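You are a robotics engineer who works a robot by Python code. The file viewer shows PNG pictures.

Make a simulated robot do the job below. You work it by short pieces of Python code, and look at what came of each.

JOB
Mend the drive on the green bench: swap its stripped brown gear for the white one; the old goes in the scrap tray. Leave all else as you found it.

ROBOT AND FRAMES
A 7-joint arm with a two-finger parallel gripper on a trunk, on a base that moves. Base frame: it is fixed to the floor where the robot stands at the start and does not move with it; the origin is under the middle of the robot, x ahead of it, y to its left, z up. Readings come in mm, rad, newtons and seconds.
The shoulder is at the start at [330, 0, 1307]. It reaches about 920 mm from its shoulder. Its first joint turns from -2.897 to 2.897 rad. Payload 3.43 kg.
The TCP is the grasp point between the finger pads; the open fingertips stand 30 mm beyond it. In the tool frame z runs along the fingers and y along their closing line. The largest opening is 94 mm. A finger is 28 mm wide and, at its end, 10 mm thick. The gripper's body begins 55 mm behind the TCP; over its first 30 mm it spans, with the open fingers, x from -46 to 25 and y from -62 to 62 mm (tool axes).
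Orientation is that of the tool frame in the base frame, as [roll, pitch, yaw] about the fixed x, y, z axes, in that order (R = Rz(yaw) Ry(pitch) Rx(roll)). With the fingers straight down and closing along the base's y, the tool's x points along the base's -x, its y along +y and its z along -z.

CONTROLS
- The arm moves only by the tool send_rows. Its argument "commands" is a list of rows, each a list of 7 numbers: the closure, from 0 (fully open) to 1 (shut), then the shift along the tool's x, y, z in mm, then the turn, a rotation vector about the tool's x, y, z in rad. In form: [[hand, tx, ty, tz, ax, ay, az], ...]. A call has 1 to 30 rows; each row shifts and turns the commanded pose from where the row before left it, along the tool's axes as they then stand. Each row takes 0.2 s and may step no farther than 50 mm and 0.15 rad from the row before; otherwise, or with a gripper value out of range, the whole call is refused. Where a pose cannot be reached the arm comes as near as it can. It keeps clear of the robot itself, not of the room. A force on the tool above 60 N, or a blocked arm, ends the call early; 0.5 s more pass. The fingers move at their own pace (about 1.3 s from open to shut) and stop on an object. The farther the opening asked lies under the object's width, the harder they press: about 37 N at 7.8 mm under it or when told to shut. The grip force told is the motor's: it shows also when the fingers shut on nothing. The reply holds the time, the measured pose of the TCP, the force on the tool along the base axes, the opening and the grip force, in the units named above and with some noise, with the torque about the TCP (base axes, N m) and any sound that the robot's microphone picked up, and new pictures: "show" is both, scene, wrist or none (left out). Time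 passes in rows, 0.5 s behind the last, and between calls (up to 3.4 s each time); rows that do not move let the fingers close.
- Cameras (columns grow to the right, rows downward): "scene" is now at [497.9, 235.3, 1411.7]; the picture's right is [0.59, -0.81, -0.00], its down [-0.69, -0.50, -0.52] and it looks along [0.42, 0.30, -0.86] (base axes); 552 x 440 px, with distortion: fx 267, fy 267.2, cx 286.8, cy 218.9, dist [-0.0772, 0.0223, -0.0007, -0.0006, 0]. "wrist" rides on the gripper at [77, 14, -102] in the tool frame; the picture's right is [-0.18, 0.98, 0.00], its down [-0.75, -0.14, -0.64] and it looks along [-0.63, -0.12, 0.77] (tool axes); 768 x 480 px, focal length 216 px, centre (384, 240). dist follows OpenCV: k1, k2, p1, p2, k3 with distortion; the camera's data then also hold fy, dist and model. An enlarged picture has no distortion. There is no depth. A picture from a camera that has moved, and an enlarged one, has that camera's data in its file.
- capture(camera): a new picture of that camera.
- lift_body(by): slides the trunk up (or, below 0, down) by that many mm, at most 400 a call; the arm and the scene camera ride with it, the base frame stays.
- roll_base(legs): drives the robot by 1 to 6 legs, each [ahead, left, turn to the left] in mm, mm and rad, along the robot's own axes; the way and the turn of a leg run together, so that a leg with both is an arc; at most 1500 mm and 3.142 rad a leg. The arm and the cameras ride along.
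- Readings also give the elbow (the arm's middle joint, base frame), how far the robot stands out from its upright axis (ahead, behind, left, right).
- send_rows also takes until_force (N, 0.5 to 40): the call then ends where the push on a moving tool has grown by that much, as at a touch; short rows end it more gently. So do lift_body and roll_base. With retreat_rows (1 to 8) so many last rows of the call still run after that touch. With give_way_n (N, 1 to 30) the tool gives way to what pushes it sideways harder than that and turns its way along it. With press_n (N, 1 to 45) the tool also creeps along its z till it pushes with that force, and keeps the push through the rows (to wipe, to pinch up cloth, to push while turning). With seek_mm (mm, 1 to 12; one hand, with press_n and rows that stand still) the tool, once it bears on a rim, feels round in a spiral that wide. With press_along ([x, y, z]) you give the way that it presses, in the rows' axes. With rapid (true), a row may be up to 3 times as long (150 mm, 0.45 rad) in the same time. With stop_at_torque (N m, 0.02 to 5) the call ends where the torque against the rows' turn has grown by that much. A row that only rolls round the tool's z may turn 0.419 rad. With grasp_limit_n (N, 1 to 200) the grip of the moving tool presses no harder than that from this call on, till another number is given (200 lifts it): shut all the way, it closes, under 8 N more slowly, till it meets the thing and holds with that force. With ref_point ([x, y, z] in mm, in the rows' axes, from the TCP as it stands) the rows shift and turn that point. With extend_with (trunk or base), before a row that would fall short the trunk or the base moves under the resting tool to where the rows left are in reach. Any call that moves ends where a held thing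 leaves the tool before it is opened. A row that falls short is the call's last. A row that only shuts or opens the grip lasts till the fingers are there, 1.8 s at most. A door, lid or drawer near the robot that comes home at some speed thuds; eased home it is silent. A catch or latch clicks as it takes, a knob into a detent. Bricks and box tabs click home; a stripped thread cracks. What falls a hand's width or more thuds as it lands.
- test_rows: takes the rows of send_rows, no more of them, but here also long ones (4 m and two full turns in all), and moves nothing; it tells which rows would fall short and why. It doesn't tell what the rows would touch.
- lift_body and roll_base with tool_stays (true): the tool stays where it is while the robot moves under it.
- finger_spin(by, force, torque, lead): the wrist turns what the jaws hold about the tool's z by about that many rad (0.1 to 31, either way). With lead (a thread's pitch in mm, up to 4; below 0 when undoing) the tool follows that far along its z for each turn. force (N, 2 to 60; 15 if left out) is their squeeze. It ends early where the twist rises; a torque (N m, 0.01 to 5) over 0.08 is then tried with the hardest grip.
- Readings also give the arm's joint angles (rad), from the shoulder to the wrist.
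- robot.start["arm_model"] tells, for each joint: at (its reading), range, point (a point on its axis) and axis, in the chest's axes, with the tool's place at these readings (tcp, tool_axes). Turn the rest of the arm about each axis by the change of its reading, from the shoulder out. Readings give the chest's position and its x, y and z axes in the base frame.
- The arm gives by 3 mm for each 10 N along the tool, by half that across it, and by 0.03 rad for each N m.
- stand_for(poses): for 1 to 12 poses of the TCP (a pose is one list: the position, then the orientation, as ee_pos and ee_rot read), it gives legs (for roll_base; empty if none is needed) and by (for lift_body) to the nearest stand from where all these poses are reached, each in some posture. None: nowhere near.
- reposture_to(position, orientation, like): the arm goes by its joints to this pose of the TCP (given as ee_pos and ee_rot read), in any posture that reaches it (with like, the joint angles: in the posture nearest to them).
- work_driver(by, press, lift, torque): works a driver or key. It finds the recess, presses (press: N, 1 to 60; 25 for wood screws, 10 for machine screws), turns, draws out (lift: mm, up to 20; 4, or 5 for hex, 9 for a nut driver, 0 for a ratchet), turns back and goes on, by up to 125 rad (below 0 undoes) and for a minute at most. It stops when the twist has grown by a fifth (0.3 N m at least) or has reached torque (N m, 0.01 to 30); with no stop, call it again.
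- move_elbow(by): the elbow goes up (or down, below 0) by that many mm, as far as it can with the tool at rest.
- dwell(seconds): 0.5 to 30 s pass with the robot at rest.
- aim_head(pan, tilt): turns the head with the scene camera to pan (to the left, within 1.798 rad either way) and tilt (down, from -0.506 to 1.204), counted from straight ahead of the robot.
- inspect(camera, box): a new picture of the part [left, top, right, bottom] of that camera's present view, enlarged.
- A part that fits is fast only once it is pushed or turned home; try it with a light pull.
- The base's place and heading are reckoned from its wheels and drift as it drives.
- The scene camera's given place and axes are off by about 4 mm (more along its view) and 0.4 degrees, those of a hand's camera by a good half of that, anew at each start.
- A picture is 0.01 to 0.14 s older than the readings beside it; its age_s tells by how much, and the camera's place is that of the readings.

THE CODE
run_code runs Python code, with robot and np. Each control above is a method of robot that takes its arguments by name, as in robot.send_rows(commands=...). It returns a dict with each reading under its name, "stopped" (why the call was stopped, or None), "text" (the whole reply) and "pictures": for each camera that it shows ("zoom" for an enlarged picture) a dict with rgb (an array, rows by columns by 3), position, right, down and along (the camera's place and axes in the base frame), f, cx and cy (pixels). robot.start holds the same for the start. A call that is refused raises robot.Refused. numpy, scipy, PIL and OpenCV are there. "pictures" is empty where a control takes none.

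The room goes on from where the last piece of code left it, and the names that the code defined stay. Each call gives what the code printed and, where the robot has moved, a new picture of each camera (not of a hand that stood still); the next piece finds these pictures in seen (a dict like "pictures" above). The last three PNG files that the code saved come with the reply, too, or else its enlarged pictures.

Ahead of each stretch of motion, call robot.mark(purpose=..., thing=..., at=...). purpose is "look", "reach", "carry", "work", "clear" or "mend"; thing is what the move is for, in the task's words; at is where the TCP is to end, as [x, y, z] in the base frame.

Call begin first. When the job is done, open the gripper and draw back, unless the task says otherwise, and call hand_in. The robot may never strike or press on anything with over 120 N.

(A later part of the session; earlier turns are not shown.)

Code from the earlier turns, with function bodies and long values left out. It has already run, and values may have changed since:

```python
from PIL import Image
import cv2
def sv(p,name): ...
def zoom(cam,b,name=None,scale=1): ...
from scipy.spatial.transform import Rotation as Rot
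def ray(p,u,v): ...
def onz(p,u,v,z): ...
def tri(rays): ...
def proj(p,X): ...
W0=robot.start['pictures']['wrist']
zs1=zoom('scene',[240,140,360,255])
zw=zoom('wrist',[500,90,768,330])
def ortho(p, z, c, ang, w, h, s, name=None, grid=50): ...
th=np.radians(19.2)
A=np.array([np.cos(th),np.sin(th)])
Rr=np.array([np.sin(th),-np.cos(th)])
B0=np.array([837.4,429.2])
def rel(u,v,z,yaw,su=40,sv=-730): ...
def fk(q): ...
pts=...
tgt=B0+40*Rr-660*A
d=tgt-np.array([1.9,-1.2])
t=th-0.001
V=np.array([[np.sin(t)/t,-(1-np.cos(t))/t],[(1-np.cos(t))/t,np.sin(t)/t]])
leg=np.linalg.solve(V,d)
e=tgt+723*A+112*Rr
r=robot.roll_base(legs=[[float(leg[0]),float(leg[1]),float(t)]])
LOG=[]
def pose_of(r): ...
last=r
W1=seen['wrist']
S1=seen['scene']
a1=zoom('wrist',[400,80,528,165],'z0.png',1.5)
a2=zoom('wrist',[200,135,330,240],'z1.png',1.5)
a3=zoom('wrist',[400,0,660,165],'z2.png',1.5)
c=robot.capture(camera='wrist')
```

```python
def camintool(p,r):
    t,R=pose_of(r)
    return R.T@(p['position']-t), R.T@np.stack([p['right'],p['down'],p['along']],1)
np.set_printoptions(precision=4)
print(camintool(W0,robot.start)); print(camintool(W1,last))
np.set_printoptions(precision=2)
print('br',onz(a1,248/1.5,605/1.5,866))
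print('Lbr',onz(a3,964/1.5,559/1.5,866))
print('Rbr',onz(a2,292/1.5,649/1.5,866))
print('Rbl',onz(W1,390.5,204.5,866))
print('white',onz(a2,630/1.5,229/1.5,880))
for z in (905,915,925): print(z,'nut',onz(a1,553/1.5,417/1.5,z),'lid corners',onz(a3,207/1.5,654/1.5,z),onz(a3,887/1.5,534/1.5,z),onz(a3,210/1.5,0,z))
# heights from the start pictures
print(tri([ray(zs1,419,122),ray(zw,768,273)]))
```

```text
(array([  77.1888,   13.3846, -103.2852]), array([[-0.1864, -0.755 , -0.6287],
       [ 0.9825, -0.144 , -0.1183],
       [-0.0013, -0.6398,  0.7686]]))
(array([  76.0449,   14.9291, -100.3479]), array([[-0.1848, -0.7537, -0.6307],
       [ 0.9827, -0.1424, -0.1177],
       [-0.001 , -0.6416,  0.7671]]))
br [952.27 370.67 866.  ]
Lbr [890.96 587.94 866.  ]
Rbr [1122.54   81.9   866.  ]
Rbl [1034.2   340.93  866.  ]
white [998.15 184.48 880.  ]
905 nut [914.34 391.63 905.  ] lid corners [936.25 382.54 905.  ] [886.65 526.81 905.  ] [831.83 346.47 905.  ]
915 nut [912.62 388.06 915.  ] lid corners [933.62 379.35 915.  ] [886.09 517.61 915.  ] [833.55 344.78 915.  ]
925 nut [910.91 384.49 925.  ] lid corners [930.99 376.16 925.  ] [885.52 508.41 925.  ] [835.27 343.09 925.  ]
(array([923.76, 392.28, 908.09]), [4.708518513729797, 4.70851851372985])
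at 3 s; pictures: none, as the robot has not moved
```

```python
th=np.radians(18.95); B0=np.array([828.4,428.1,0.0])
RB=np.array([[np.sin(th),np.cos(th),0],[-np.cos(th),np.sin(th),0],[0,0,1]])  # bench(u,v,z)->base
def tob(P): return (np.array(P,float)-B0)@RB
def tobase(p): return B0+RB@np.array(p,float)
R0=np.array([[0,-1,0],[-1,0,0],[0,0,-1]],float)
def Rpsi(deg): return Rot.from_euler('z',deg,degrees=True).as_matrix()@R0
def meas(r):
    t,R=pose_of(r); return tob(t),RB.T@R
def angs(R):
    # psi and lean (deg about u, v)
    rv=Rot.from_matrix(R@R0.T).as_euler('zxy',degrees=True); return rv
class St: pass
st=St(); st.p,st.R=meas(last); st.p=(st.p+tob([950.6,317.6,1044.2]))/2; st.R=Rpsi(np.degrees(0.3423-th)); st.g=0.0; st.r=last
def gw(w): return float(np.clip(1-w/94.0,0,1))
def mark(purpose,thing,p): robot.mark(purpose=purpose,thing=thing,at=[float(x) for x in tobase(p)])
def mkrows(poses):
    rows=[];p,R=st.p.copy(),st.R.copy()
    for (q,Q,g) in poses:
        d=R.T@(q-p); w=Rot.from_matrix(R.T@Q).as_rotvec()
        rows.append([float(g)]+[float(x) for x in d]+[float(x) for x in w]); p,R=q,Q
    return rows
def report(r):
    p,R=meas(r)
    print('t',r['clock'],'meas',p,'ang',angs(R),'| cmd',st.p,angs(st.R),'| w',r['width'],'gf',r['grip_force'],'F',np.array(r['wrist_force'])@RB,'T',np.array(r['wrist_torque'])@RB,'stop:',r['stopped'])
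    known=('clock','ee_pos','ee_rot','wrist_force','wrist_torque','width','grip_force','joint angles','elbow','trunk travel','robot x','stands out','chest ','head pan')
    ex=[l for l in r['text'].split('\n') if not l.startswith(known)]
    if ex: print('   ',' / '.join(ex))
def send(poses,**kw):
    rows=mkrows(poses)
    r=robot.send_rows(commands=rows,**kw); st.r=r
    st.g=poses[-1][2]
    if r['stopped'] or any(k in kw for k in ('press_n','give_way_n')):
        st.p,_=meas(r); st.R=poses[-1][1].copy()
    else:
        st.p,st.R=poses[-1][0].copy(),poses[-1][1].copy()
    LOG.append((st.p.copy(),st.R.copy(),r)); report(r); return r
def path(wps,vmax=42,wmax=0.14,rad=30,acc=12,vend=4):
    # wps: list of (pos, psi or R or None, grip or None); corners rounded, speed eased
    P=[st.p.copy()];Q=[st.R.copy()];G=[st.g]
    for w in wps:
        P.append(np.array(w[0],float))
        o=w[1] if len(w)>1 else None
        Q.append(Q[-1] if o is None else (Rpsi(o) if np.isscalar(o) else o))
        G.append(G[-1] if len(w)<3 or w[2] is None else w[2])
    n=len(P)-1; L=[np.linalg.norm(P[i+1]-P[i]) for i in range(n)]
    ts=np.linspace(0,n,n*400+1); pos=[];rot=[];gr=[]
    rv=[Rot.from_matrix(Q[i].T@Q[i+1]).as_rotvec() for i in range(n)]
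    for t in ts:
        i=min(int(t),n-1);f=t-i; x=P[i]+f*(P[i+1]-P[i])
        for c in (i,i+1):
            if 0<c<n and L[c-1]>1e-6 and L[c]>1e-6:
                rr=min(rad,L[c-1]*0.5,L[c]*0.5); s=(f*L[i] if c==i else (f-1)*L[i])
                if abs(s)<rr:
                    a=P[c]+(P[c-1]-P[c])/L[c-1]*rr;b=P[c]+(P[c+1]-P[c])/L[c]*rr;k=(s+rr)/(2*rr)
                    x=(1-k)**2*a+2*k*(1-k)*P[c]+k*k*b
        pos.append(x);gr.append(G[i+1])
    pos=np.array(pos); idx=np.minimum(ts.astype(int),n-1)
    dth=np.array([np.linalg.norm(rv[i])/400 for i in idx[:-1]])
    ds=np.maximum(np.linalg.norm(np.diff(pos,axis=0),axis=1),dth*vmax/wmax)+1e-9
    S=np.r_[0,np.cumsum(ds)];T=S[-1]
    v=np.minimum(vmax,np.minimum(np.sqrt(16+2*acc*S),np.sqrt(vend**2+2*acc*0.7*(T-S))))
    tt=np.r_[0,np.cumsum(ds/((v[1:]+v[:-1])/2))]; N=max(1,int(np.ceil(tt[-1])))
    out=[]
    for k in range(1,N+1):
        t=np.interp(tt[-1]*k/N,tt,ts);i=min(int(t),n-1)
        x=np.array([np.interp(t,ts,pos[:,j]) for j in range(3)])
        out.append((x,Q[i]@Rot.from_rotvec(rv[i]*(t-i)).as_matrix(),G[i+1]))
    return out
def go(wps,vmax=42,rad=30,acc=12,vend=4,**kw):
    ps=path(wps,vmax=vmax,rad=rad,acc=acc,vend=vend)
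    while len(ps)>30:
        r=send(ps[:30],**kw); ps=ps[30:]
        if r['stopped']: return r
    return send(ps,**kw)
print(st.p,angs(st.R)); print('nut',tob([915.5,393.5,900]),tob([913.4,389.8,910]))
tg=[63,72,990]
mark('reach','rear nut of the lid',tg)
r=go([(tg,0,gw(44))])
print(r['joint angles'],tob(r['elbow']))
cam=tob(S1['position']); print(cam)
```

```text
[ 144.24   79.2  1044.45] [0.66 0.   0.  ]
nut [ 61.01  71.14 900.  ] [ 63.83  67.96 910.  ]
t 4.7 meas [ 64.24  71.3  989.7 ] ang [ 0.05 -0.    0.02] | cmd [ 63.  72. 990.] [0. 0. 0.] | w 44.1 gf 0.0 F [-0.09  0.35 -0.5 ] T [-0.01 -0.03  0.01] stop: None
    joints allow a turn about the tool's z of: [2.793, -2.094]
[-0.944, 1.234, 1.627, 1.953, -1.237, -1.646, -0.997] [-228.28  -82.86 1181.7 ]
[-201.75 -149.7  1411.6 ]
at 5 s; pictures: scene, wrist
```

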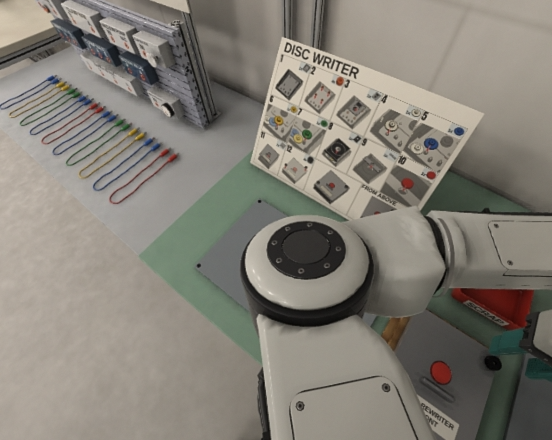

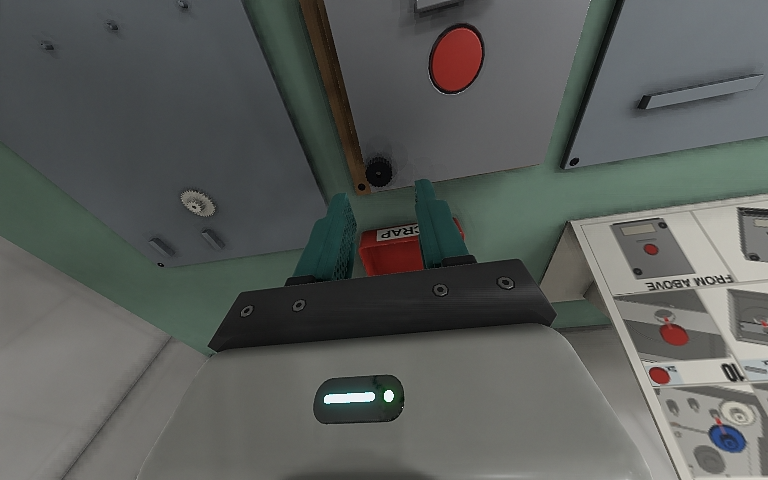

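```python
mark('look','the drive',st.p)
r=robot.aim_head(pan=-0.6,tilt=1.12); report(r); LOG.append((st.p.copy(),st.R.copy(),r))
S2=r['pictures']['scene']; print(tob(S2['position']))
W2=robot.capture(camera='wrist')['pictures']['wrist']
print(camintool(W2,r)[0],camintool(seen['wrist'],st.r)[0])
b1=zoom('wrist',[316,145,444,225],'z0.png',1.5)
b2=zoom('wrist',[135,180,265,275],'z1.png',1.5)
b3=zoom('wrist',[340,0,600,200],'z2.png',1.5)
```

```text
t 6.5 meas [ 64.46  71.33 989.9 ] ang [ 0.05 -0.    0.02] | cmd [ 63.  72. 990.] [0. 0. 0.] | w 44.1 gf 0.1 F [-0.06  0.13 -0.9 ] T [-0.02 -0.02 -0.01] stop: None
[-125.51 -153.67 1406.2 ]
[  77.42   15.38 -102.29] [  77.33   15.35 -102.39]
at 6 s; pictures: scene, wrist, z0.png, z1.png, z2.png
```

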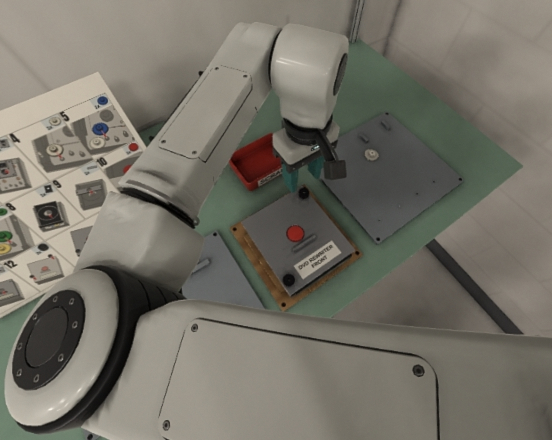

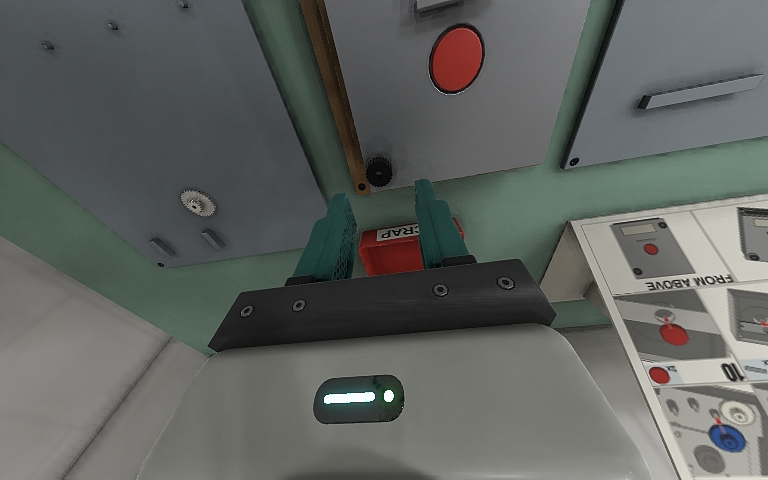

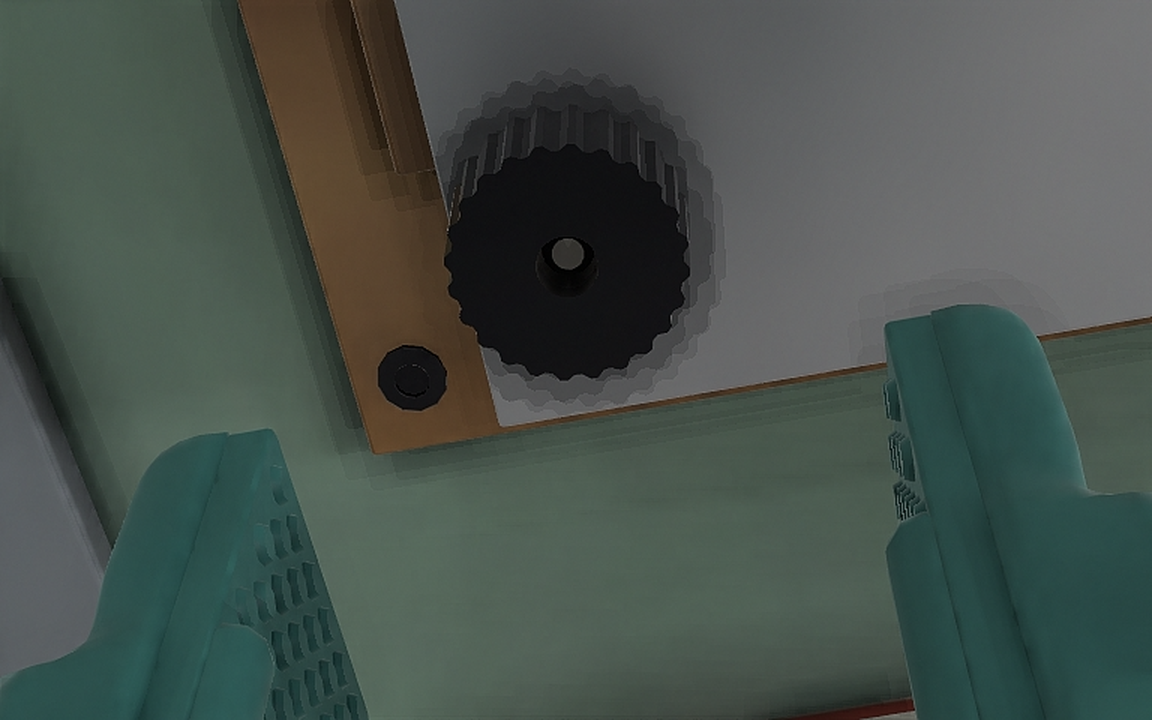

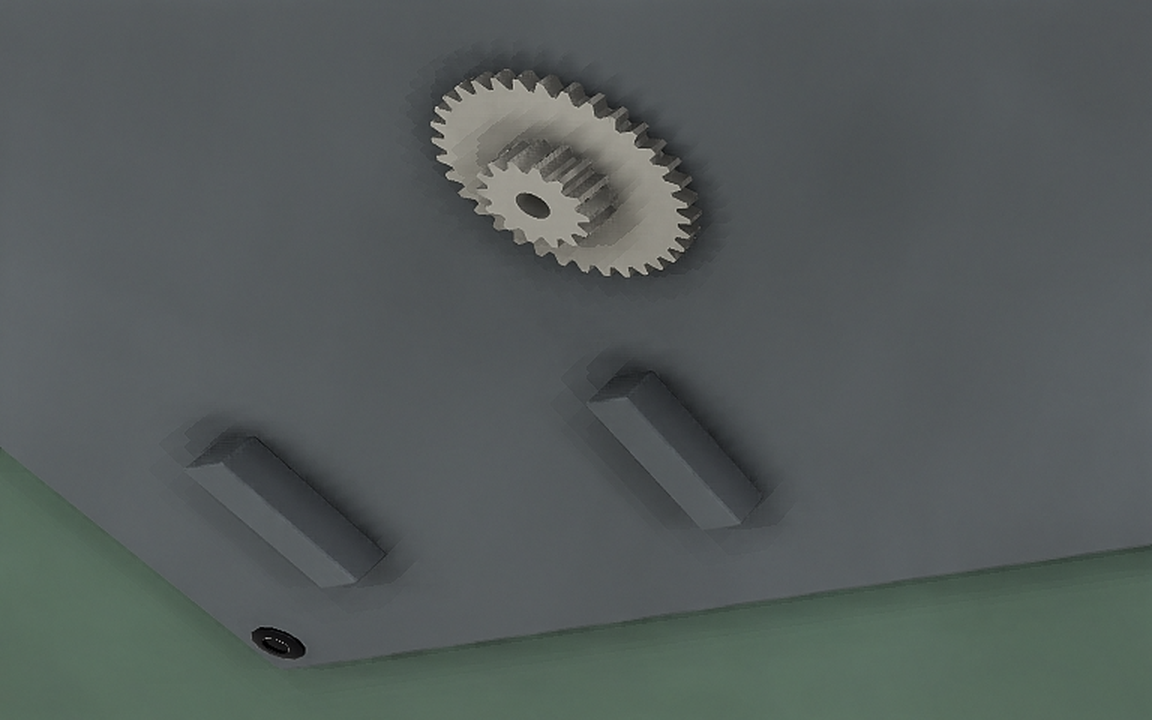

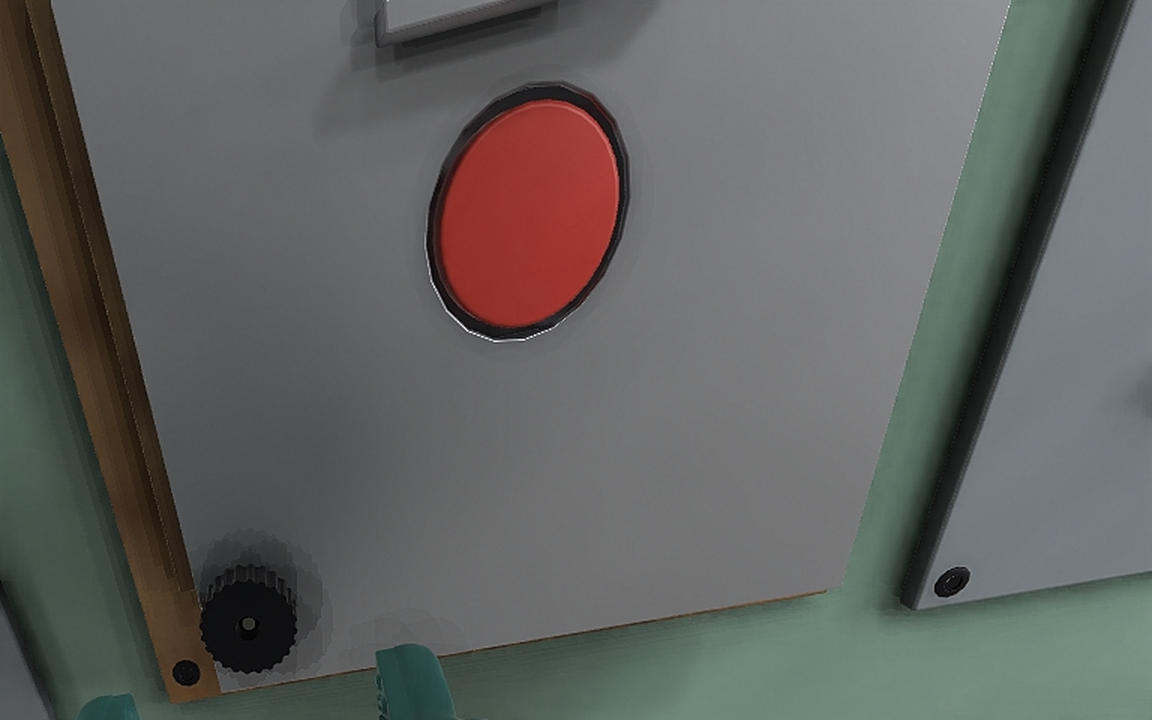

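```python
import time
from scipy.optimize import least_squares
CT=[camintool(W0,robot.start),camintool(W1,last),camintool(W2,st.r)]
cal=St(); cal.t0=np.mean([c[0] for c in CT],0); cal.R0=Rot.from_matrix([c[1] for c in CT]).mean().as_matrix(); cal.t=cal.t0.copy(); cal.R=cal.R0.copy(); cal.k=1.0
class View:
    def __init__(s,name,p,R,w): s.name=name;s.p=p;s.R=R;s.w=w;s.z=[];s.dp=np.zeros(3);s.dr=np.zeros(3)
    def tool(s): return s.p+s.dp, Rot.from_rotvec(s.dr).as_matrix()@s.R
    def cam(s):
        p,R=s.tool(); return p+R@cal.t, R@cal.R
    def n(s,X):
        o,C=s.cam(); c=(np.atleast_2d(X)-o)@C; return c[:,:2]/c[:,2:]*cal.k
    def px(s,X): return s.n(X)*215.8+[384,240]
    def ray(s,n):
        o,C=s.cam(); d=C@np.array([n[0]/cal.k,n[1]/cal.k,1]); return o,d/np.linalg.norm(d)
    def onz(s,n,z):
        o,d=s.ray(n); return o+d*(z-o[2])/d[2]
def zn(p,u,v,sc=1): return np.array([((u+0.5)/sc-p['cx'])/p['f'],((v+0.5)/sc-p['cy'])/p['f']])
VIEWS={}
def snap(name,rows=(0,100,200),r=None):
    r=r or st.r; p,R=meas(r); V=View(name,p,R,r['width']); VIEWS[name]=V
    for y in rows:
        for x in (0,150,300,450,600):
            V.z.append(zoom('wrist',[x,y,x+168,y+105]))
    CT.append(camintool(V.z[0],r)); return V
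def sample(V,n):
    # n: (H,W,2) normalised coords -> image from the sharpest zoom covering each
    out=np.zeros(n.shape[:2]+(3,),np.uint8); best=np.full(n.shape[:2],-1.0)
    for p in V.z:
        x=(n[...,0]*p['f']+p['cx']-0.5).astype(np.float32);y=(n[...,1]*p['f']+p['cy']-0.5).astype(np.float32)
        h,w=p['rgb'].shape[:2]; ok=(x>=0)&(y>=0)&(x<=w-1)&(y<=h-1)
        if not ok.any(): continue
        sc=ok*(p['f']*(1+ok.mean()*2)); m=ok&(sc>best)
        im=cv2.remap(p['rgb'],x,y,cv2.INTER_CUBIC); out[m]=im[m]; best[m]=sc[m]
    return out
def addzoom(V,pts,pad=4):
    q=V.px(np.array(pts)); lo=q.min(0)-pad;hi=q.max(0)+pad;c=(lo+hi)/2;h=np.maximum((hi-lo)/2,[60,37])
    b=[max(0,c[0]-h[0]),max(0,c[1]-h[1]),min(768,c[0]+h[0]),min(480,c[1]+h[1])]
    p=zoom('wrist',[int(round(x)) for x in b]); V.z.append(p); return p
def rect(V,c,size,s=10,fresh=False,gain=1.0):
    w,h=(size,size) if np.isscalar(size) else size
    if fresh: addzoom(V,[np.array(c)+[a*w/2,b*h/2,0] for a in(-1,1) for b in(-1,1)])
    W,H=int(w*s),int(h*s)
    uu,vv=np.meshgrid((np.arange(W)+0.5-W/2)/s,(H/2-np.arange(H)-0.5)/s)
    P=np.stack([c[0]+uu,c[1]+vv,np.full(uu.shape,float(c[2]))],-1).reshape(-1,3)
    im=sample(V,V.n(P).reshape(H,W,2))
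    if gain!=1: im=(255*(im/255.)**(1/gain)).astype(np.uint8)
    return im
def ticks(im,c,s,step=5,col=(255,255,0),full=False):
    im=im.copy();H,W=im.shape[:2]
    for u in np.arange(np.ceil((c[0]-W/2/s)/step)*step,c[0]+W/2/s,step):
        x=int(round(W/2+(u-c[0])*s-0.5)); cv2.line(im,(x,0),(x,H if full else 6),col,1); cv2.putText(im,'%g'%u,(x+2,17),0,0.38,col,1)
    for v in np.arange(np.ceil((c[1]-H/2/s)/step)*step,c[1]+H/2/s,step):
        y=int(round(H/2-(v-c[1])*s-0.5)); cv2.line(im,(0,y),(W if full else 6,y),col,1); cv2.putText(im,'%g'%v,(8,y+4),0,0.38,col,1)
    return im
def save(ims,name='a.png',cols=None):
    if not isinstance(ims,list): ims=[ims]
    cols=cols or len(ims); H=max(i.shape[0] for i in ims);W=max(i.shape[1] for i in ims)
    out=np.zeros((H*int(np.ceil(len(ims)/cols)),W*cols,3),np.uint8)
    for k,i in enumerate(ims): out[k//cols*H:k//cols*H+i.shape[0],k%cols*W:k%cols*W+i.shape[1]]=i
    Image.fromarray(out).save(name)
t0=time.time()
p,R=meas(last); V1=View('v1',p,R,94); V1.z=[a1,a2,a3]; VIEWS['v1']=V1
V2=snap('v2'); V2.z+= [b1,b2,b3]; V2.p=np.array([64.35,71.31,989.8]); print(time.time()-t0)
obs={'br':((a1,248,605),(b1,412,378)),'nut':((a1,553,417),(b1,567,265)),'lidbr':((a1,417,592),(b1,498,426)),'lidbl':((a3,887,534),(b3,843,588)),
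'Lbr':((a3,964,559),(b3,952,581)),'Rbr':((a2,292,649),(b2,278,642)),'white':((a2,630,229),(b2,533,205)),'stud':((a1,545,411),(b1,567,254)),'blkA':((a2,623,417),(b2,587,402)),'blkB':((a2,274,477),(b2,188,468)),'blkA2':((a2,691,537),(b2,701,530)),'blkB2':((a2,358,590),(b2,320,588))}
for k,(o1,o2) in obs.items(): print(k,*tri([V1.ray(zn(*o1,1.5)),V2.ray(zn(*o2,1.5))]))
c=[60,0,862]; save(ticks(rect(V2,c,(800,400),1.5),c,1.5,50))
```

```text
8.786927223205566
br [ 94.59  98.32 866.19] [0.15573077905623728, 0.15573077905619007]
nut [ 66.96  64.48 921.93] [0.1198724852696573, 0.1198724852696121]
lidbr [ 78.87  86.   908.  ] [0.10194606680190216, 0.10194606680189579]
lidbl [-70.1   84.81 911.88] [0.2134283008406947, 0.21342830084068395]
Lbr [-127.12  108.9   871.58] [0.02227060726042688, 0.02227060726043284]
Rbr [427.83 167.34 863.19] [0.003603634944325387, 0.0036036349443086513]
white [289.65  82.63 875.1 ] [0.18162188526953518, 0.18162188526955658]
stud [ 67.05  64.55 919.09] [0.19154278185681642, 0.19154278185678983]
blkA [312.7  119.89 871.94] [0.013296400744384766, 0.013296400744445378]
blkB [394.4  120.77 870.46] [0.060577486079625216, 0.06057748607961949]
blkA2 [311.66 148.75 873.49] [0.052433653808052365, 0.05243365380790623]
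blkB2 [392.99 149.51 872.27] [0.08410216411721957, 0.08410216411718086]
at 6 s; pictures: a.png
```

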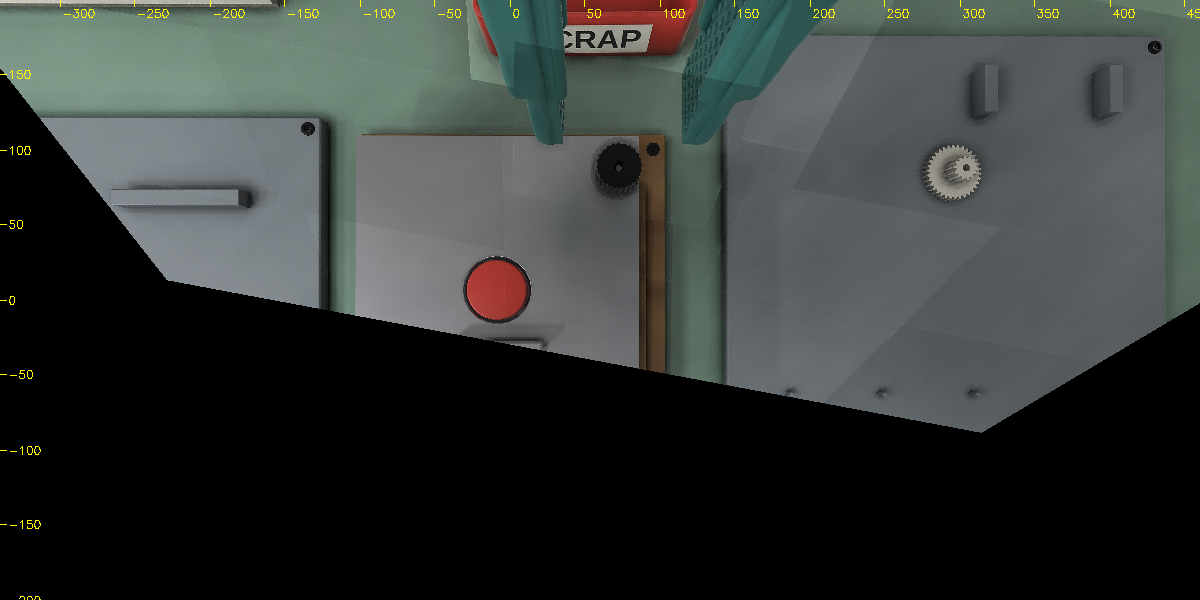

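```python
OBS=[]  # (view, landmark, n, sigma)
for k,(o1,o2) in obs.items():
    OBS.append(('v1',k,zn(*o1,1.5),0.001)); OBS.append(('v2',k,zn(*o2,1.5),0.001))
FOBS=[(-44.1/2,zn(b1,273,430,1.5)),(44.1/2,zn(b1,886,323,1.5)),(-47,zn(a2,893,437,1.5))]
LEVEL=[['Lbr','Rbr'],['lidbr','lidbl'],['blkA','blkB','blkA2','blkB2']]
PLUMB=[['nut','stud']]
LM={}
def bundle(verbose=True,sp=0.4,sr=0.0006):
    names=sorted({o[1] for o in OBS}); vs=sorted({o[0] for o in OBS})
    for k in names:
        if k not in LM: LM[k]=tri([VIEWS[o[0]].ray(o[2]) for o in OBS if o[1]==k])[0]
    li={k:i for i,k in enumerate(names)};vi={k:i for i,k in enumerate(vs)}
    oi=np.array([li[o[1]] for o in OBS]);ov=np.array([vi[o[0]] for o in OBS]);on=np.array([o[2] for o in OBS]);os_=np.array([o[3] for o in OBS])[:,None]
    VP=np.array([VIEWS[v].p for v in vs]);VR=np.array([VIEWS[v].R for v in vs])
    x0=np.r_[cal.t-cal.t0,Rot.from_matrix(cal.R@cal.R0.T).as_rotvec()*100,(cal.k-1)*100,getattr(cal,'fx',8.0),np.array([np.r_[VIEWS[v].dp,VIEWS[v].dr*100] for v in vs]).ravel(),np.array([LM[k] for k in names]).ravel()]
    def res(x,split=False):
        t=cal.t0+x[:3];C=Rot.from_rotvec(x[3:6]/100).as_matrix()@cal.R0;k=1+x[6]/100
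        d=x[8:8+6*len(vs)].reshape(-1,6);L=x[8+6*len(vs):].reshape(-1,3)
        R=Rot.from_rotvec(d[:,3:]/100).as_matrix()@VR;o=VP+d[:,:3]+R@t;CC=R@C
        c=np.einsum('ni,nij->nj',L[oi]-o[ov],CC[ov]); e=(c[:,:2]/c[:,2:]*k-on)/os_
        fe=[]
        for y,n in FOBS:
            c=(np.array([x[7],y,30])-t)@C; fe+=list((c[:2]/c[2]*k-n)/0.002)
        ce=[]
        for g in LEVEL:
            z=np.array([L[li[a],2] for a in g if a in li]); ce+=list((z-z.mean())/0.15) if len(z) else []
        for g in PLUMB:
            z=np.array([L[li[a],:2] for a in g if a in li]); ce+=list((z-z.mean(0)).ravel()/0.2) if len(z) else []
        if split: return e,np.array(fe),np.array(ce)
        return np.r_[e.ravel(),fe,ce,x[:3]/2.0,x[3:6]/0.4,x[6]/0.5,d[:,:3].ravel()/sp,d[:,3:].ravel()/100/sr]
    s=least_squares(res,x0,loss='soft_l1',f_scale=2.0); x=s.x
    cal.t=cal.t0+x[:3];cal.R=Rot.from_rotvec(x[3:6]/100).as_matrix()@cal.R0;cal.k=1+x[6]/100;cal.fx=x[7]
    d=x[8:8+6*len(vs)].reshape(-1,6);L=x[8+6*len(vs):].reshape(-1,3)
    for v,i in vi.items(): VIEWS[v].dp=d[i,:3].copy();VIEWS[v].dr=d[i,3:]/100
    for k,i in li.items(): LM[k]=L[i].copy()
    cov=np.linalg.pinv(s.jac.T@s.jac); sd=np.sqrt(np.diag(cov))
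    e,fe,ce=res(x,True)
    print('cam t',cal.t,'+-',sd[:3],'rot deg',np.degrees(x[3:6]/100),'k %.4f'%cal.k,'fx %.2f'%cal.fx,'rms',np.sqrt((e**2).mean()).round(2),'fing',fe)
    for o,ee in zip(OBS,e):
        if np.abs(ee).max()>3: print('  big',o[0],o[1],ee)
    if verbose:
        for v,i in vi.items(): print(' ',v,d[i,:3],np.degrees(d[i,3:]/100))
        for k,i in li.items(): print(' ',k,L[i],'+-',sd[8+6*len(vs):].reshape(-1,3)[i])
bundle()
Image.new('RGB',(8,8)).save('n.png')
```

```text
cam t [ 76.88  14.71 -98.66] +- [2.   0.48 0.95] rot deg [0.25 0.   0.07] k 1.0024 fx 15.40 rms 0.36 fing [ 1.33 -0.38 -0.76 -0.01 -0.37  0.27]
  v1 [ 0.01  0.21 -0.04] [ 0.    0.01 -0.03]
  v2 [-0.01 -0.21  0.04] [-0.   -0.01  0.03]
  Lbr [-130.35  111.83  861.78] +- [2.14 2.62 2.24]
  Rbr [427.67 166.75 861.77] +- [2.75 2.98 2.23]
  blkA [313.02 119.61 869.95] +- [1.61 2.64 2.  ]
  blkA2 [313.38 149.27 869.98] +- [1.63 2.73 2.  ]
  blkB [393.05 119.87 869.93] +- [2.19 2.73 2.  ]
  blkB2 [393.81 149.41 869.97] +- [2.2  2.82 2.  ]
  br [ 95.76  99.09 861.47] +- [0.56 2.48 2.08]
  lidbl [-72.19  87.04 903.5 ] +- [1.35 2.39 1.72]
  lidbr [ 79.78  86.67 903.48] +- [0.48 2.35 1.71]
  nut [ 67.73  65.17 917.1 ] +- [0.46 2.27 1.57]
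  stud [ 67.8   65.21 914.34] +- [0.47 2.27 1.59]
  white [290.4   82.66 872.54] +- [1.53 2.54 1.97]
at 6 s; pictures: n.png
```

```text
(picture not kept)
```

```python
tg=[66.5,65.2,958]
mark('reach','rear nut of the lid',[67.5,64.7,935.5])
r=go([(tg,-90,gw(40))])
print(r['joint angles'],tob(r['elbow']))
V3=snap('v3')
ims=[]
for k in ['nut','br','lidbr','white','Rbr','lidbl']:
    q=V3.px(LM[k])[0]; print(k,q)
    if 0<q[0]<768 and 0<q[1]<480: ims.append(ticks(rect(V3,LM[k],36,10,fresh=True,gain=1.5),LM[k],10))
save(ims,cols=3)
```

```text
t 10.3 meas [ 66.46  65.78 958.1 ] ang [-90.15  -0.15   0.11] | cmd [ 66.5  65.2 958. ] [-90.   0.   0.] | w 40.5 gf 0.1 F [ 0.09 -0.03  0.1 ] T [0.01 0.01 0.01] stop: None
    joints allow a turn about the tool's z of: [1.745, -3.84]
[-0.909, 1.361, 1.812, 1.936, -1.288, -1.428, 0.511] [-229.87  -70.26 1222.3 ]
nut [384.05 201.02]
br [423.32 191.77]
lidbr [413.29 201.15]
white [423.01 311.1 ]
Rbr [471.8  340.98]
lidbl [ 370.58 -164.46]
at 10 s; pictures: scene, wrist, a.png
```

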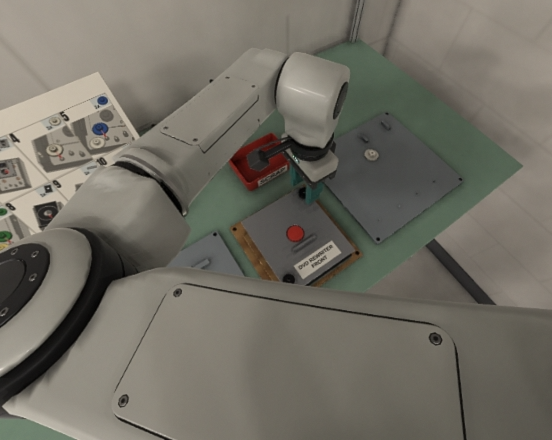

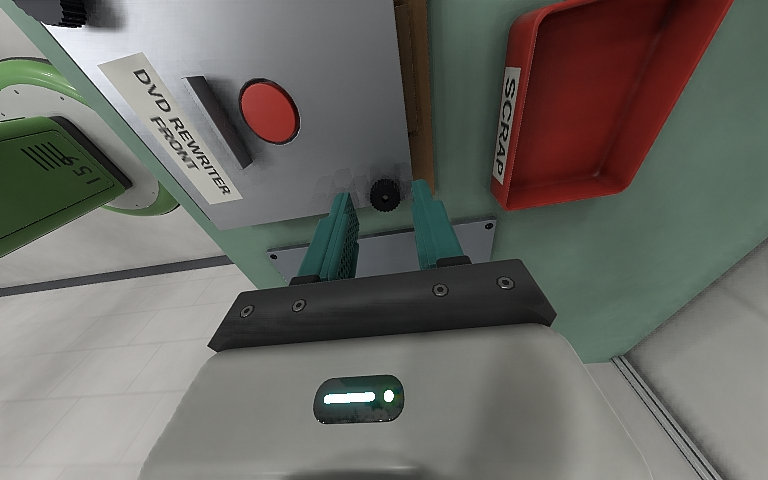

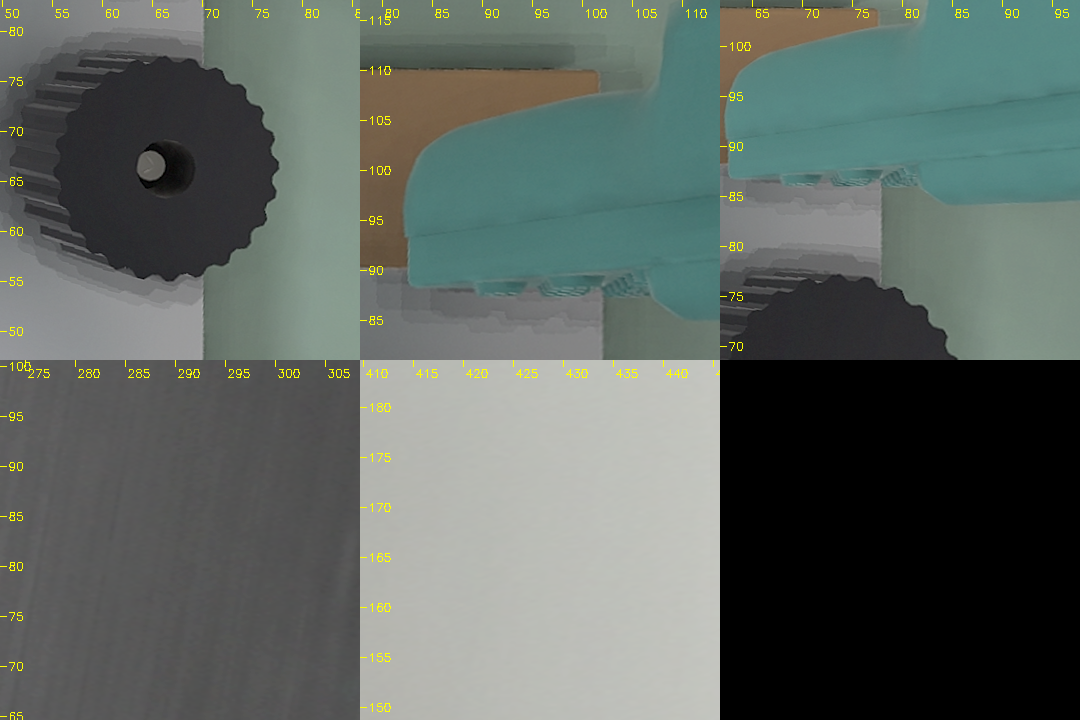

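```python
def addobs(V,name,X,sig=0.001):
    global OBS
    OBS=[o for o in OBS if not(o[0]==V.name and o[1]==name)]
    OBS.append((V.name,name,V.n(np.array(X,float))[0],sig))
def blob(V,c,size,fn,s=10,fresh=False,draw=None):
    from scipy import ndimage as ni
    im=rect(V,c,size,s,fresh=fresh); m=fn(im.astype(float)); m=ni.binary_fill_holes(ni.binary_opening(m,iterations=1))
    lab,n=ni.label(m); H,W=m.shape
    if n==0: return None
    cs=ni.center_of_mass(m,lab,range(1,n+1));ar=ni.sum(m,lab,range(1,n+1))
    k=int(np.argmax([a/(1+np.hypot(cc[0]-H/2,cc[1]-W/2)/s/3) for a,cc in zip(ar,cs)]))
    X=np.array([c[0]+(cs[k][1]+0.5-W/2)/s,c[1]+(H/2-cs[k][0]-0.5)/s,c[2]]); d=2*np.sqrt(ar[k]/np.pi)/s
    if draw is not None:
        im=(255*(im/255.)**0.7).astype(np.uint8); cv2.circle(im,(int(cs[k][1]*16),int(cs[k][0]*16)),int(d/2*s*16),(0,255,0),1,cv2.LINE_AA,4); draw.append(ticks(im,c,s))
    return X,d
def dark(im):
    g=im.mean(2); b=np.median(np.r_[g[0],g[-1],g[:,0],g[:,-1]]); lo=np.percentile(g,3); return g<(lo+0.45*(b-lo))
def red(im): return (im[...,0]>120)&(im[...,0]>2*im[...,1])
V1.z.append(dict(rgb=W1['rgb'],f=215.8,cx=384.5-0.5,cy=240.0))
dr=[]
for V in (V1,V2): 
    for k in ('br','Lbr','Rbr'):
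        X,d=blob(V,LM[k],12,dark,20,draw=dr); print(V.name,k,X,d); addobs(V,k,X,0.0007)
g=V3.onz([(489-384)/215.8,(226-240)/215.8],861.7); X,d=blob(V3,g,14,dark,17,True,dr); print('Rbl',X,d)
g=V3.onz([(273-384)/215.8,(256-240)/215.8],861.7); X2,d=blob(V3,g,14,dark,17,True,dr); print('Rfl',X2,d)
addobs(V3,'Rbl',X); X1,d=blob(V1,X,14,dark,17,False,dr); print(X1); addobs(V1,'Rbl',X1,0.003)
LEVEL[0]=['Lbr','Rbr','Rbl']
addobs(V3,'nut',[66.4,66.15,LM['nut'][2]]); addobs(V3,'stud',[64.85,66.5,LM['nut'][2]])
for V in (V2,V3):
    X,d=blob(V,[2,-5,905],48,red,5,V is V3,dr); print('puck',X,d); addobs(V,'puck',X,0.0015)
save(dr,cols=4)
bundle()
```

```text
v1 br [ 95.86  99.13 861.47] 8.801357503344999
v1 Lbr [-130.44  112.1   861.78] 8.761302931255209
v1 Rbr [427.56 166.78 861.77] 8.948231773346762
v2 br [ 95.76  99.06 861.47] 8.827178316932887
v2 Lbr [-130.19  112.15  861.78] 8.910266652124452
v2 Rbr [427.65 166.87 861.77] 8.971324022772306
Rbl [151.51 167.76 861.7 ] 9.015312448890613
Rfl [151.16 -93.   861.7 ] 9.04361192435203
[152.11 166.99 861.7 ]
puck [  3.67   4.1  905.  ] 31.03186318083557
puck [  2.03   4.93 905.  ] 30.8986397795148
cam t [ 75.69  14.73 -98.8 ] +- [0.96 0.44 0.92] rot deg [ 0.23 -0.01  0.06] k 1.0020 fx 14.12 rms 0.34 fing [ 1.22 -0.37 -1.11  0.05 -0.37  0.26]
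  v1 [-0.02  0.2  -0.06] [ 0.    0.01 -0.03]
  v2 [-0.11 -0.29  0.19] [-0.   -0.02  0.03]
  v3 [ 0.12  0.08 -0.12] [ 0. -0.  0.]
  Lbr [-130.03  112.96  862.74] +- [1.55 0.88 1.85]
  Rbl [152.05 167.59 862.74] +- [0.95 0.8  1.85]
  Rbr [426.4  167.55 862.72] +- [2.3  1.44 1.85]
  blkA [312.54 120.66 870.48] +- [1.46 1.04 1.77]
  blkA2 [312.91 150.28 870.51] +- [1.48 1.12 1.77]
  blkB [392.44 120.92 870.47] +- [1.98 1.25 1.77]
  blkB2 [393.21 150.42 870.51] +- [1.99 1.32 1.77]
  br [ 95.62 100.38 861.42] +- [0.4  0.61 1.76]
  lidbl [-72.53  88.24 903.66] +- [1.11 0.69 1.56]
  lidbr [ 79.59  87.87 903.65] +- [0.36 0.52 1.55]
  nut [ 67.56  66.33 917.4 ] +- [0.35 0.4  1.34]
  puck [  3.39   5.21 905.2 ] +- [0.65 0.68 1.48]
  stud [ 67.62  66.39 914.49] +- [0.35 0.4  1.36]
  white [290.01  83.76 873.01] +- [1.4  0.95 1.78]
at 10 s; pictures: a.png
```

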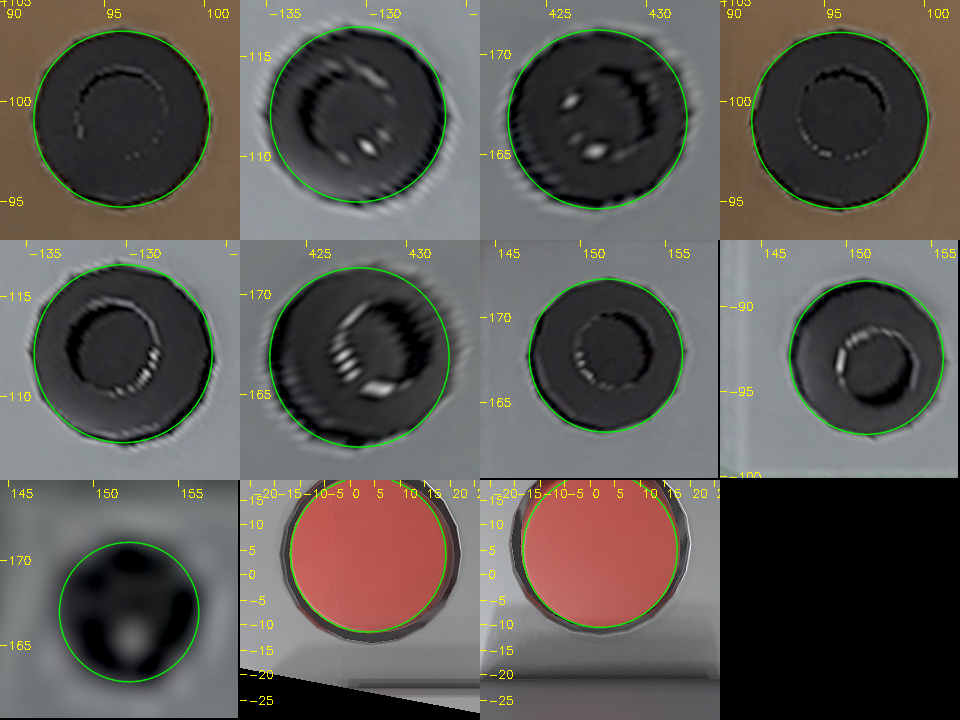

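```python
NUT1=np.array([67.55,66.3])
tg=[67.5,65.8,936.6]
mark('reach','rear nut of the lid',tg)
r=go([(tg,-90,gw(32))])
mark('work','rear nut of the lid',[67.5,66.3,942])
r=robot.finger_spin(by=-31,force=15,torque=0.5,lead=-1.0); st.r=r
st.p,Rm=meas(r); print(r['text']); report(r)
```

```text
t 11.2 meas [ 67.86  65.83 937.8 ] ang [-90.15  -0.15   0.11] | cmd [ 67.5  65.8 936.6] [-90.   0.   0.] | w 32.3 gf 0.0 F [-0.04 -1.36  2.5 ] T [0.03 0.02 0.  ] stop: None
    joints allow a turn about the tool's z of: [2.443, -3.84]
clock: 84.7
ee_pos: [911.6, 387.7, 941.5]
ee_rot: [3.134, -0.003, -0.873]
wrist_force: [-0.1, -0.6, 0.0]
mean force: [0.45, 0.0, 0.61]
wrist_torque: [0.03, -0.01, -0.01]
width: 33.9
grip_force: 0.0
joint angles: [-1.0, 0.7, 1.337, 1.962, -0.777, -2.019, -2.59]
elbow: [633.8, 522.8, 1028.6]
trunk travel left (down, up): [-502.0, 108.0]
robot x, y, heading: [231.3, 180.1, 0.338]
stands out: [809.0, 450.0, 290.0, 348.0]
chest position: [541.3, 292.0, 1305.1]
chest axes: [[0.9423, 0.3349, -0.0002], [-0.3349, 0.9423, -0.0001], [0.0002, 0.0001, 1.0]]
head pan, tilt: [-0.602, 1.119]
fingers rolled: -19.199
strokes: 7
t 84.7 meas [ 65.23  65.57 941.5 ] ang [111.03  -0.34  -0.32] | cmd [ 65.23  65.57 941.5 ] [-90.   0.   0.] | w 33.9 gf 0.0 F [ 0.54 -0.29  0.  ] T [ 0.02  0.03 -0.01] stop: None
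    mean force: [0.45, 0.0, 0.61] / fingers rolled: -19.199 / strokes: 7
at 85 s; pictures: scene, wrist
```

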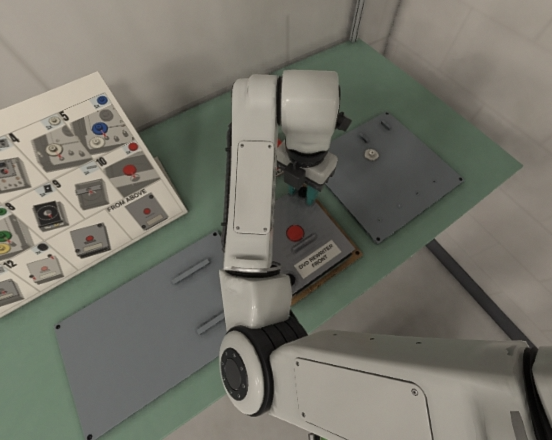

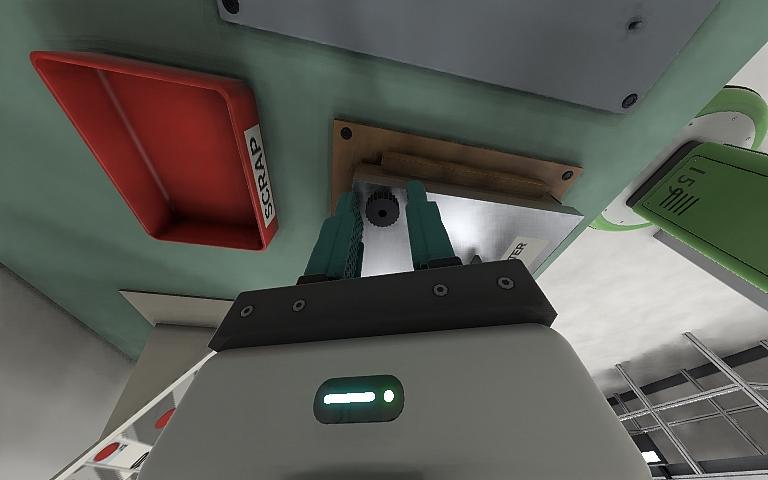

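```python
st.R=Rm.copy()
V4=snap('v4')
def szoom(X,half=25,name=None,sc=1.5):
    S=robot.capture(camera='scene')['pictures']['scene']
    q=proj(S,tobase(X))[0]; h=max(half,37)
    return zoom('scene',[int(max(0,q[0]-h*1.25)),int(max(0,q[1]-h)),int(min(552,q[0]+h*1.25)),int(min(440,q[1]+h))],name,sc)
sz=szoom([67,66,925],37,'z0.png',2)
c1=zoom('wrist',[320,165,448,245],'z1.png',1.5)
c=[67.5,66.3,921]; save(ticks(rect(V4,c,40,15,gain=1.8),c,15),'a.png')
```

```text
at 85 s; pictures: z0.png, z1.png, a.png
```

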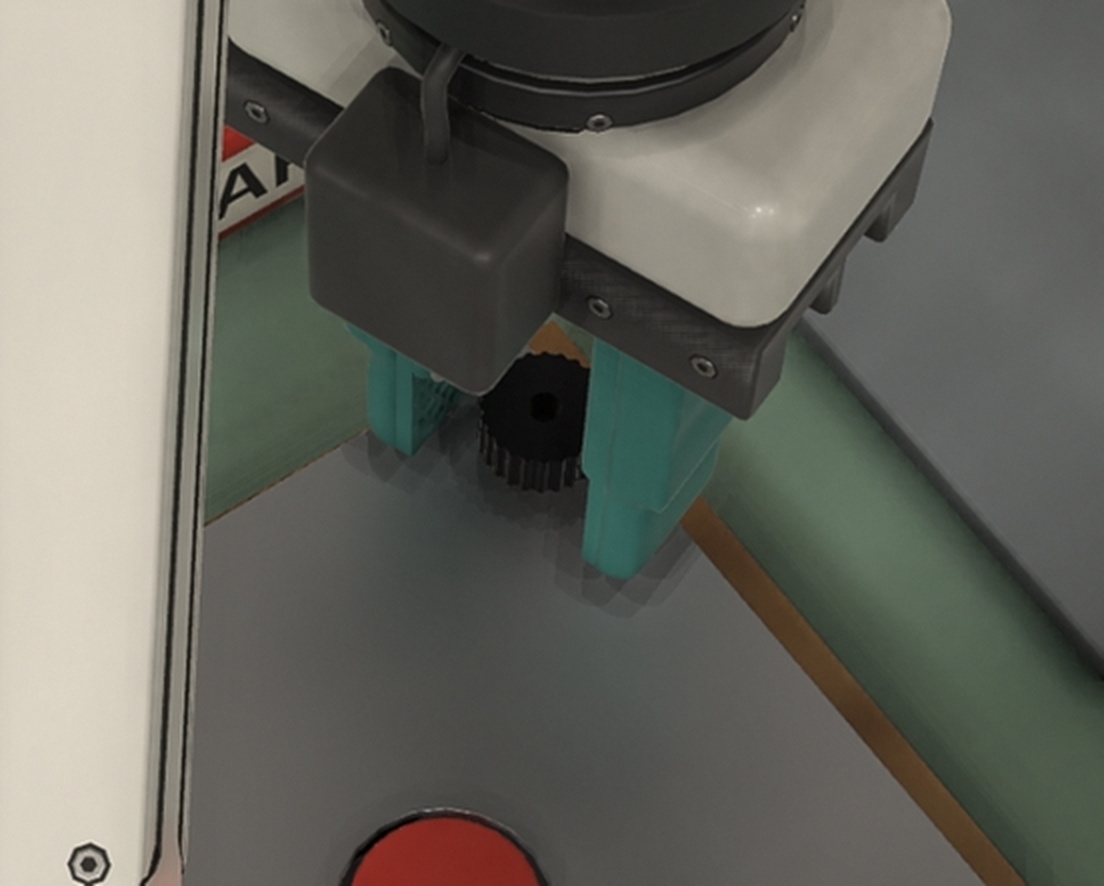

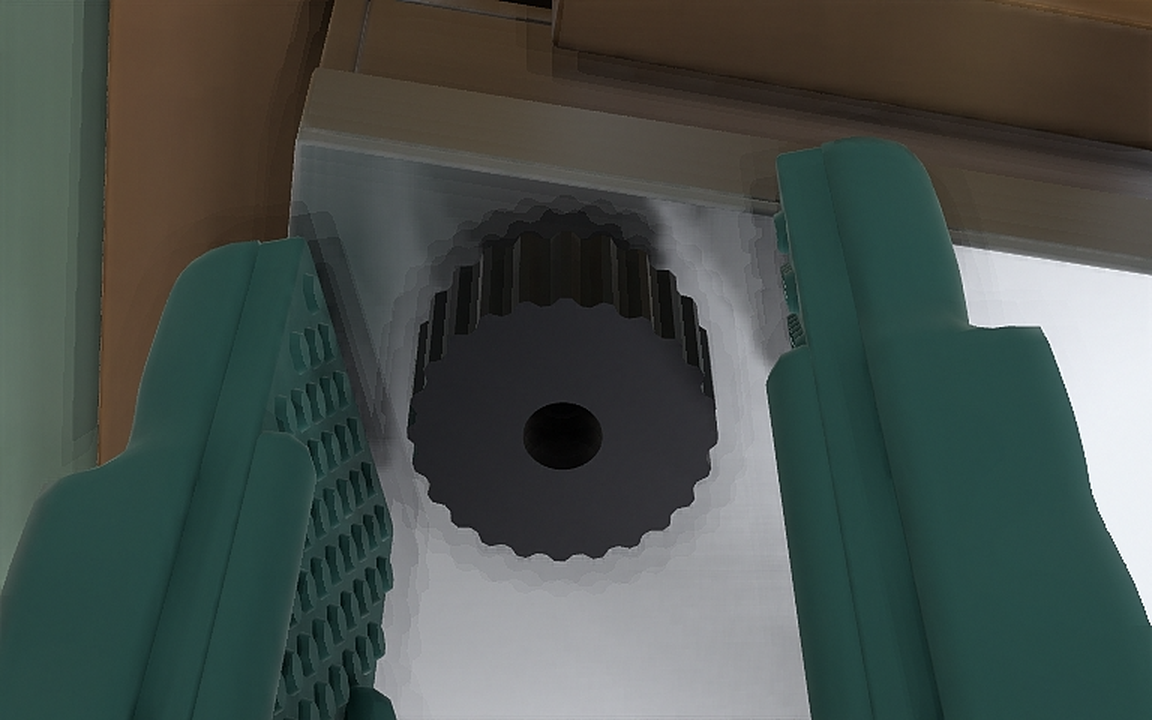

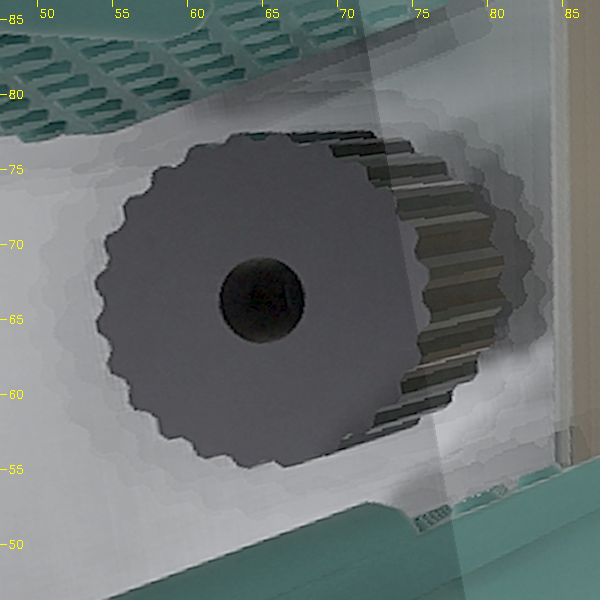

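```python
dr=[]
for k in ('br','Rbl'):
    X,d=blob(V4,LM[k],16,dark,15,True,dr); print(k,X,d,LM[k]); addobs(V4,k,X,0.0007)
X,d=blob(V4,[152,-93,862.7],16,dark,15,True,dr); print('Rfl',X,d); addobs(V4,'Rfl',X,0.0007)
X,d=blob(V3,[152,-93,862.7],16,dark,15,False,dr); print('Rfl',X,d); addobs(V3,'Rfl',X,0.0007)
LEVEL[0]=['Lbr','Rbr','Rbl','Rfl']
OBS.append(('v4','lidbr',zn(c1,299,142,1.5),0.003))
FOBS+= [(-33.9/2,zn(c1,302,238,1.5)),(33.9/2,zn(c1,777,156,1.5))]
save(dr)
bundle(sp=1.0,sr=0.002)
for z in (919,921,923): print(V4.onz(zn(c1,563,436,1.5),z))
```

```text
br [ 93.37  99.44 861.42] 8.907765624885702 [ 95.62 100.38 861.42]
Traceback (most recent call last):
  File "code19", line 4, in <module>
    X,d=blob(V4,LM[k],16,dark,15,True,dr); print(k,X,d,LM[k]); addobs(V4,k,X,0.0007)
    ^^^
TypeError: cannot unpack non-iterable NoneType object
at 85 s; pictures: 109_zoom.png, 110_zoom.png
```

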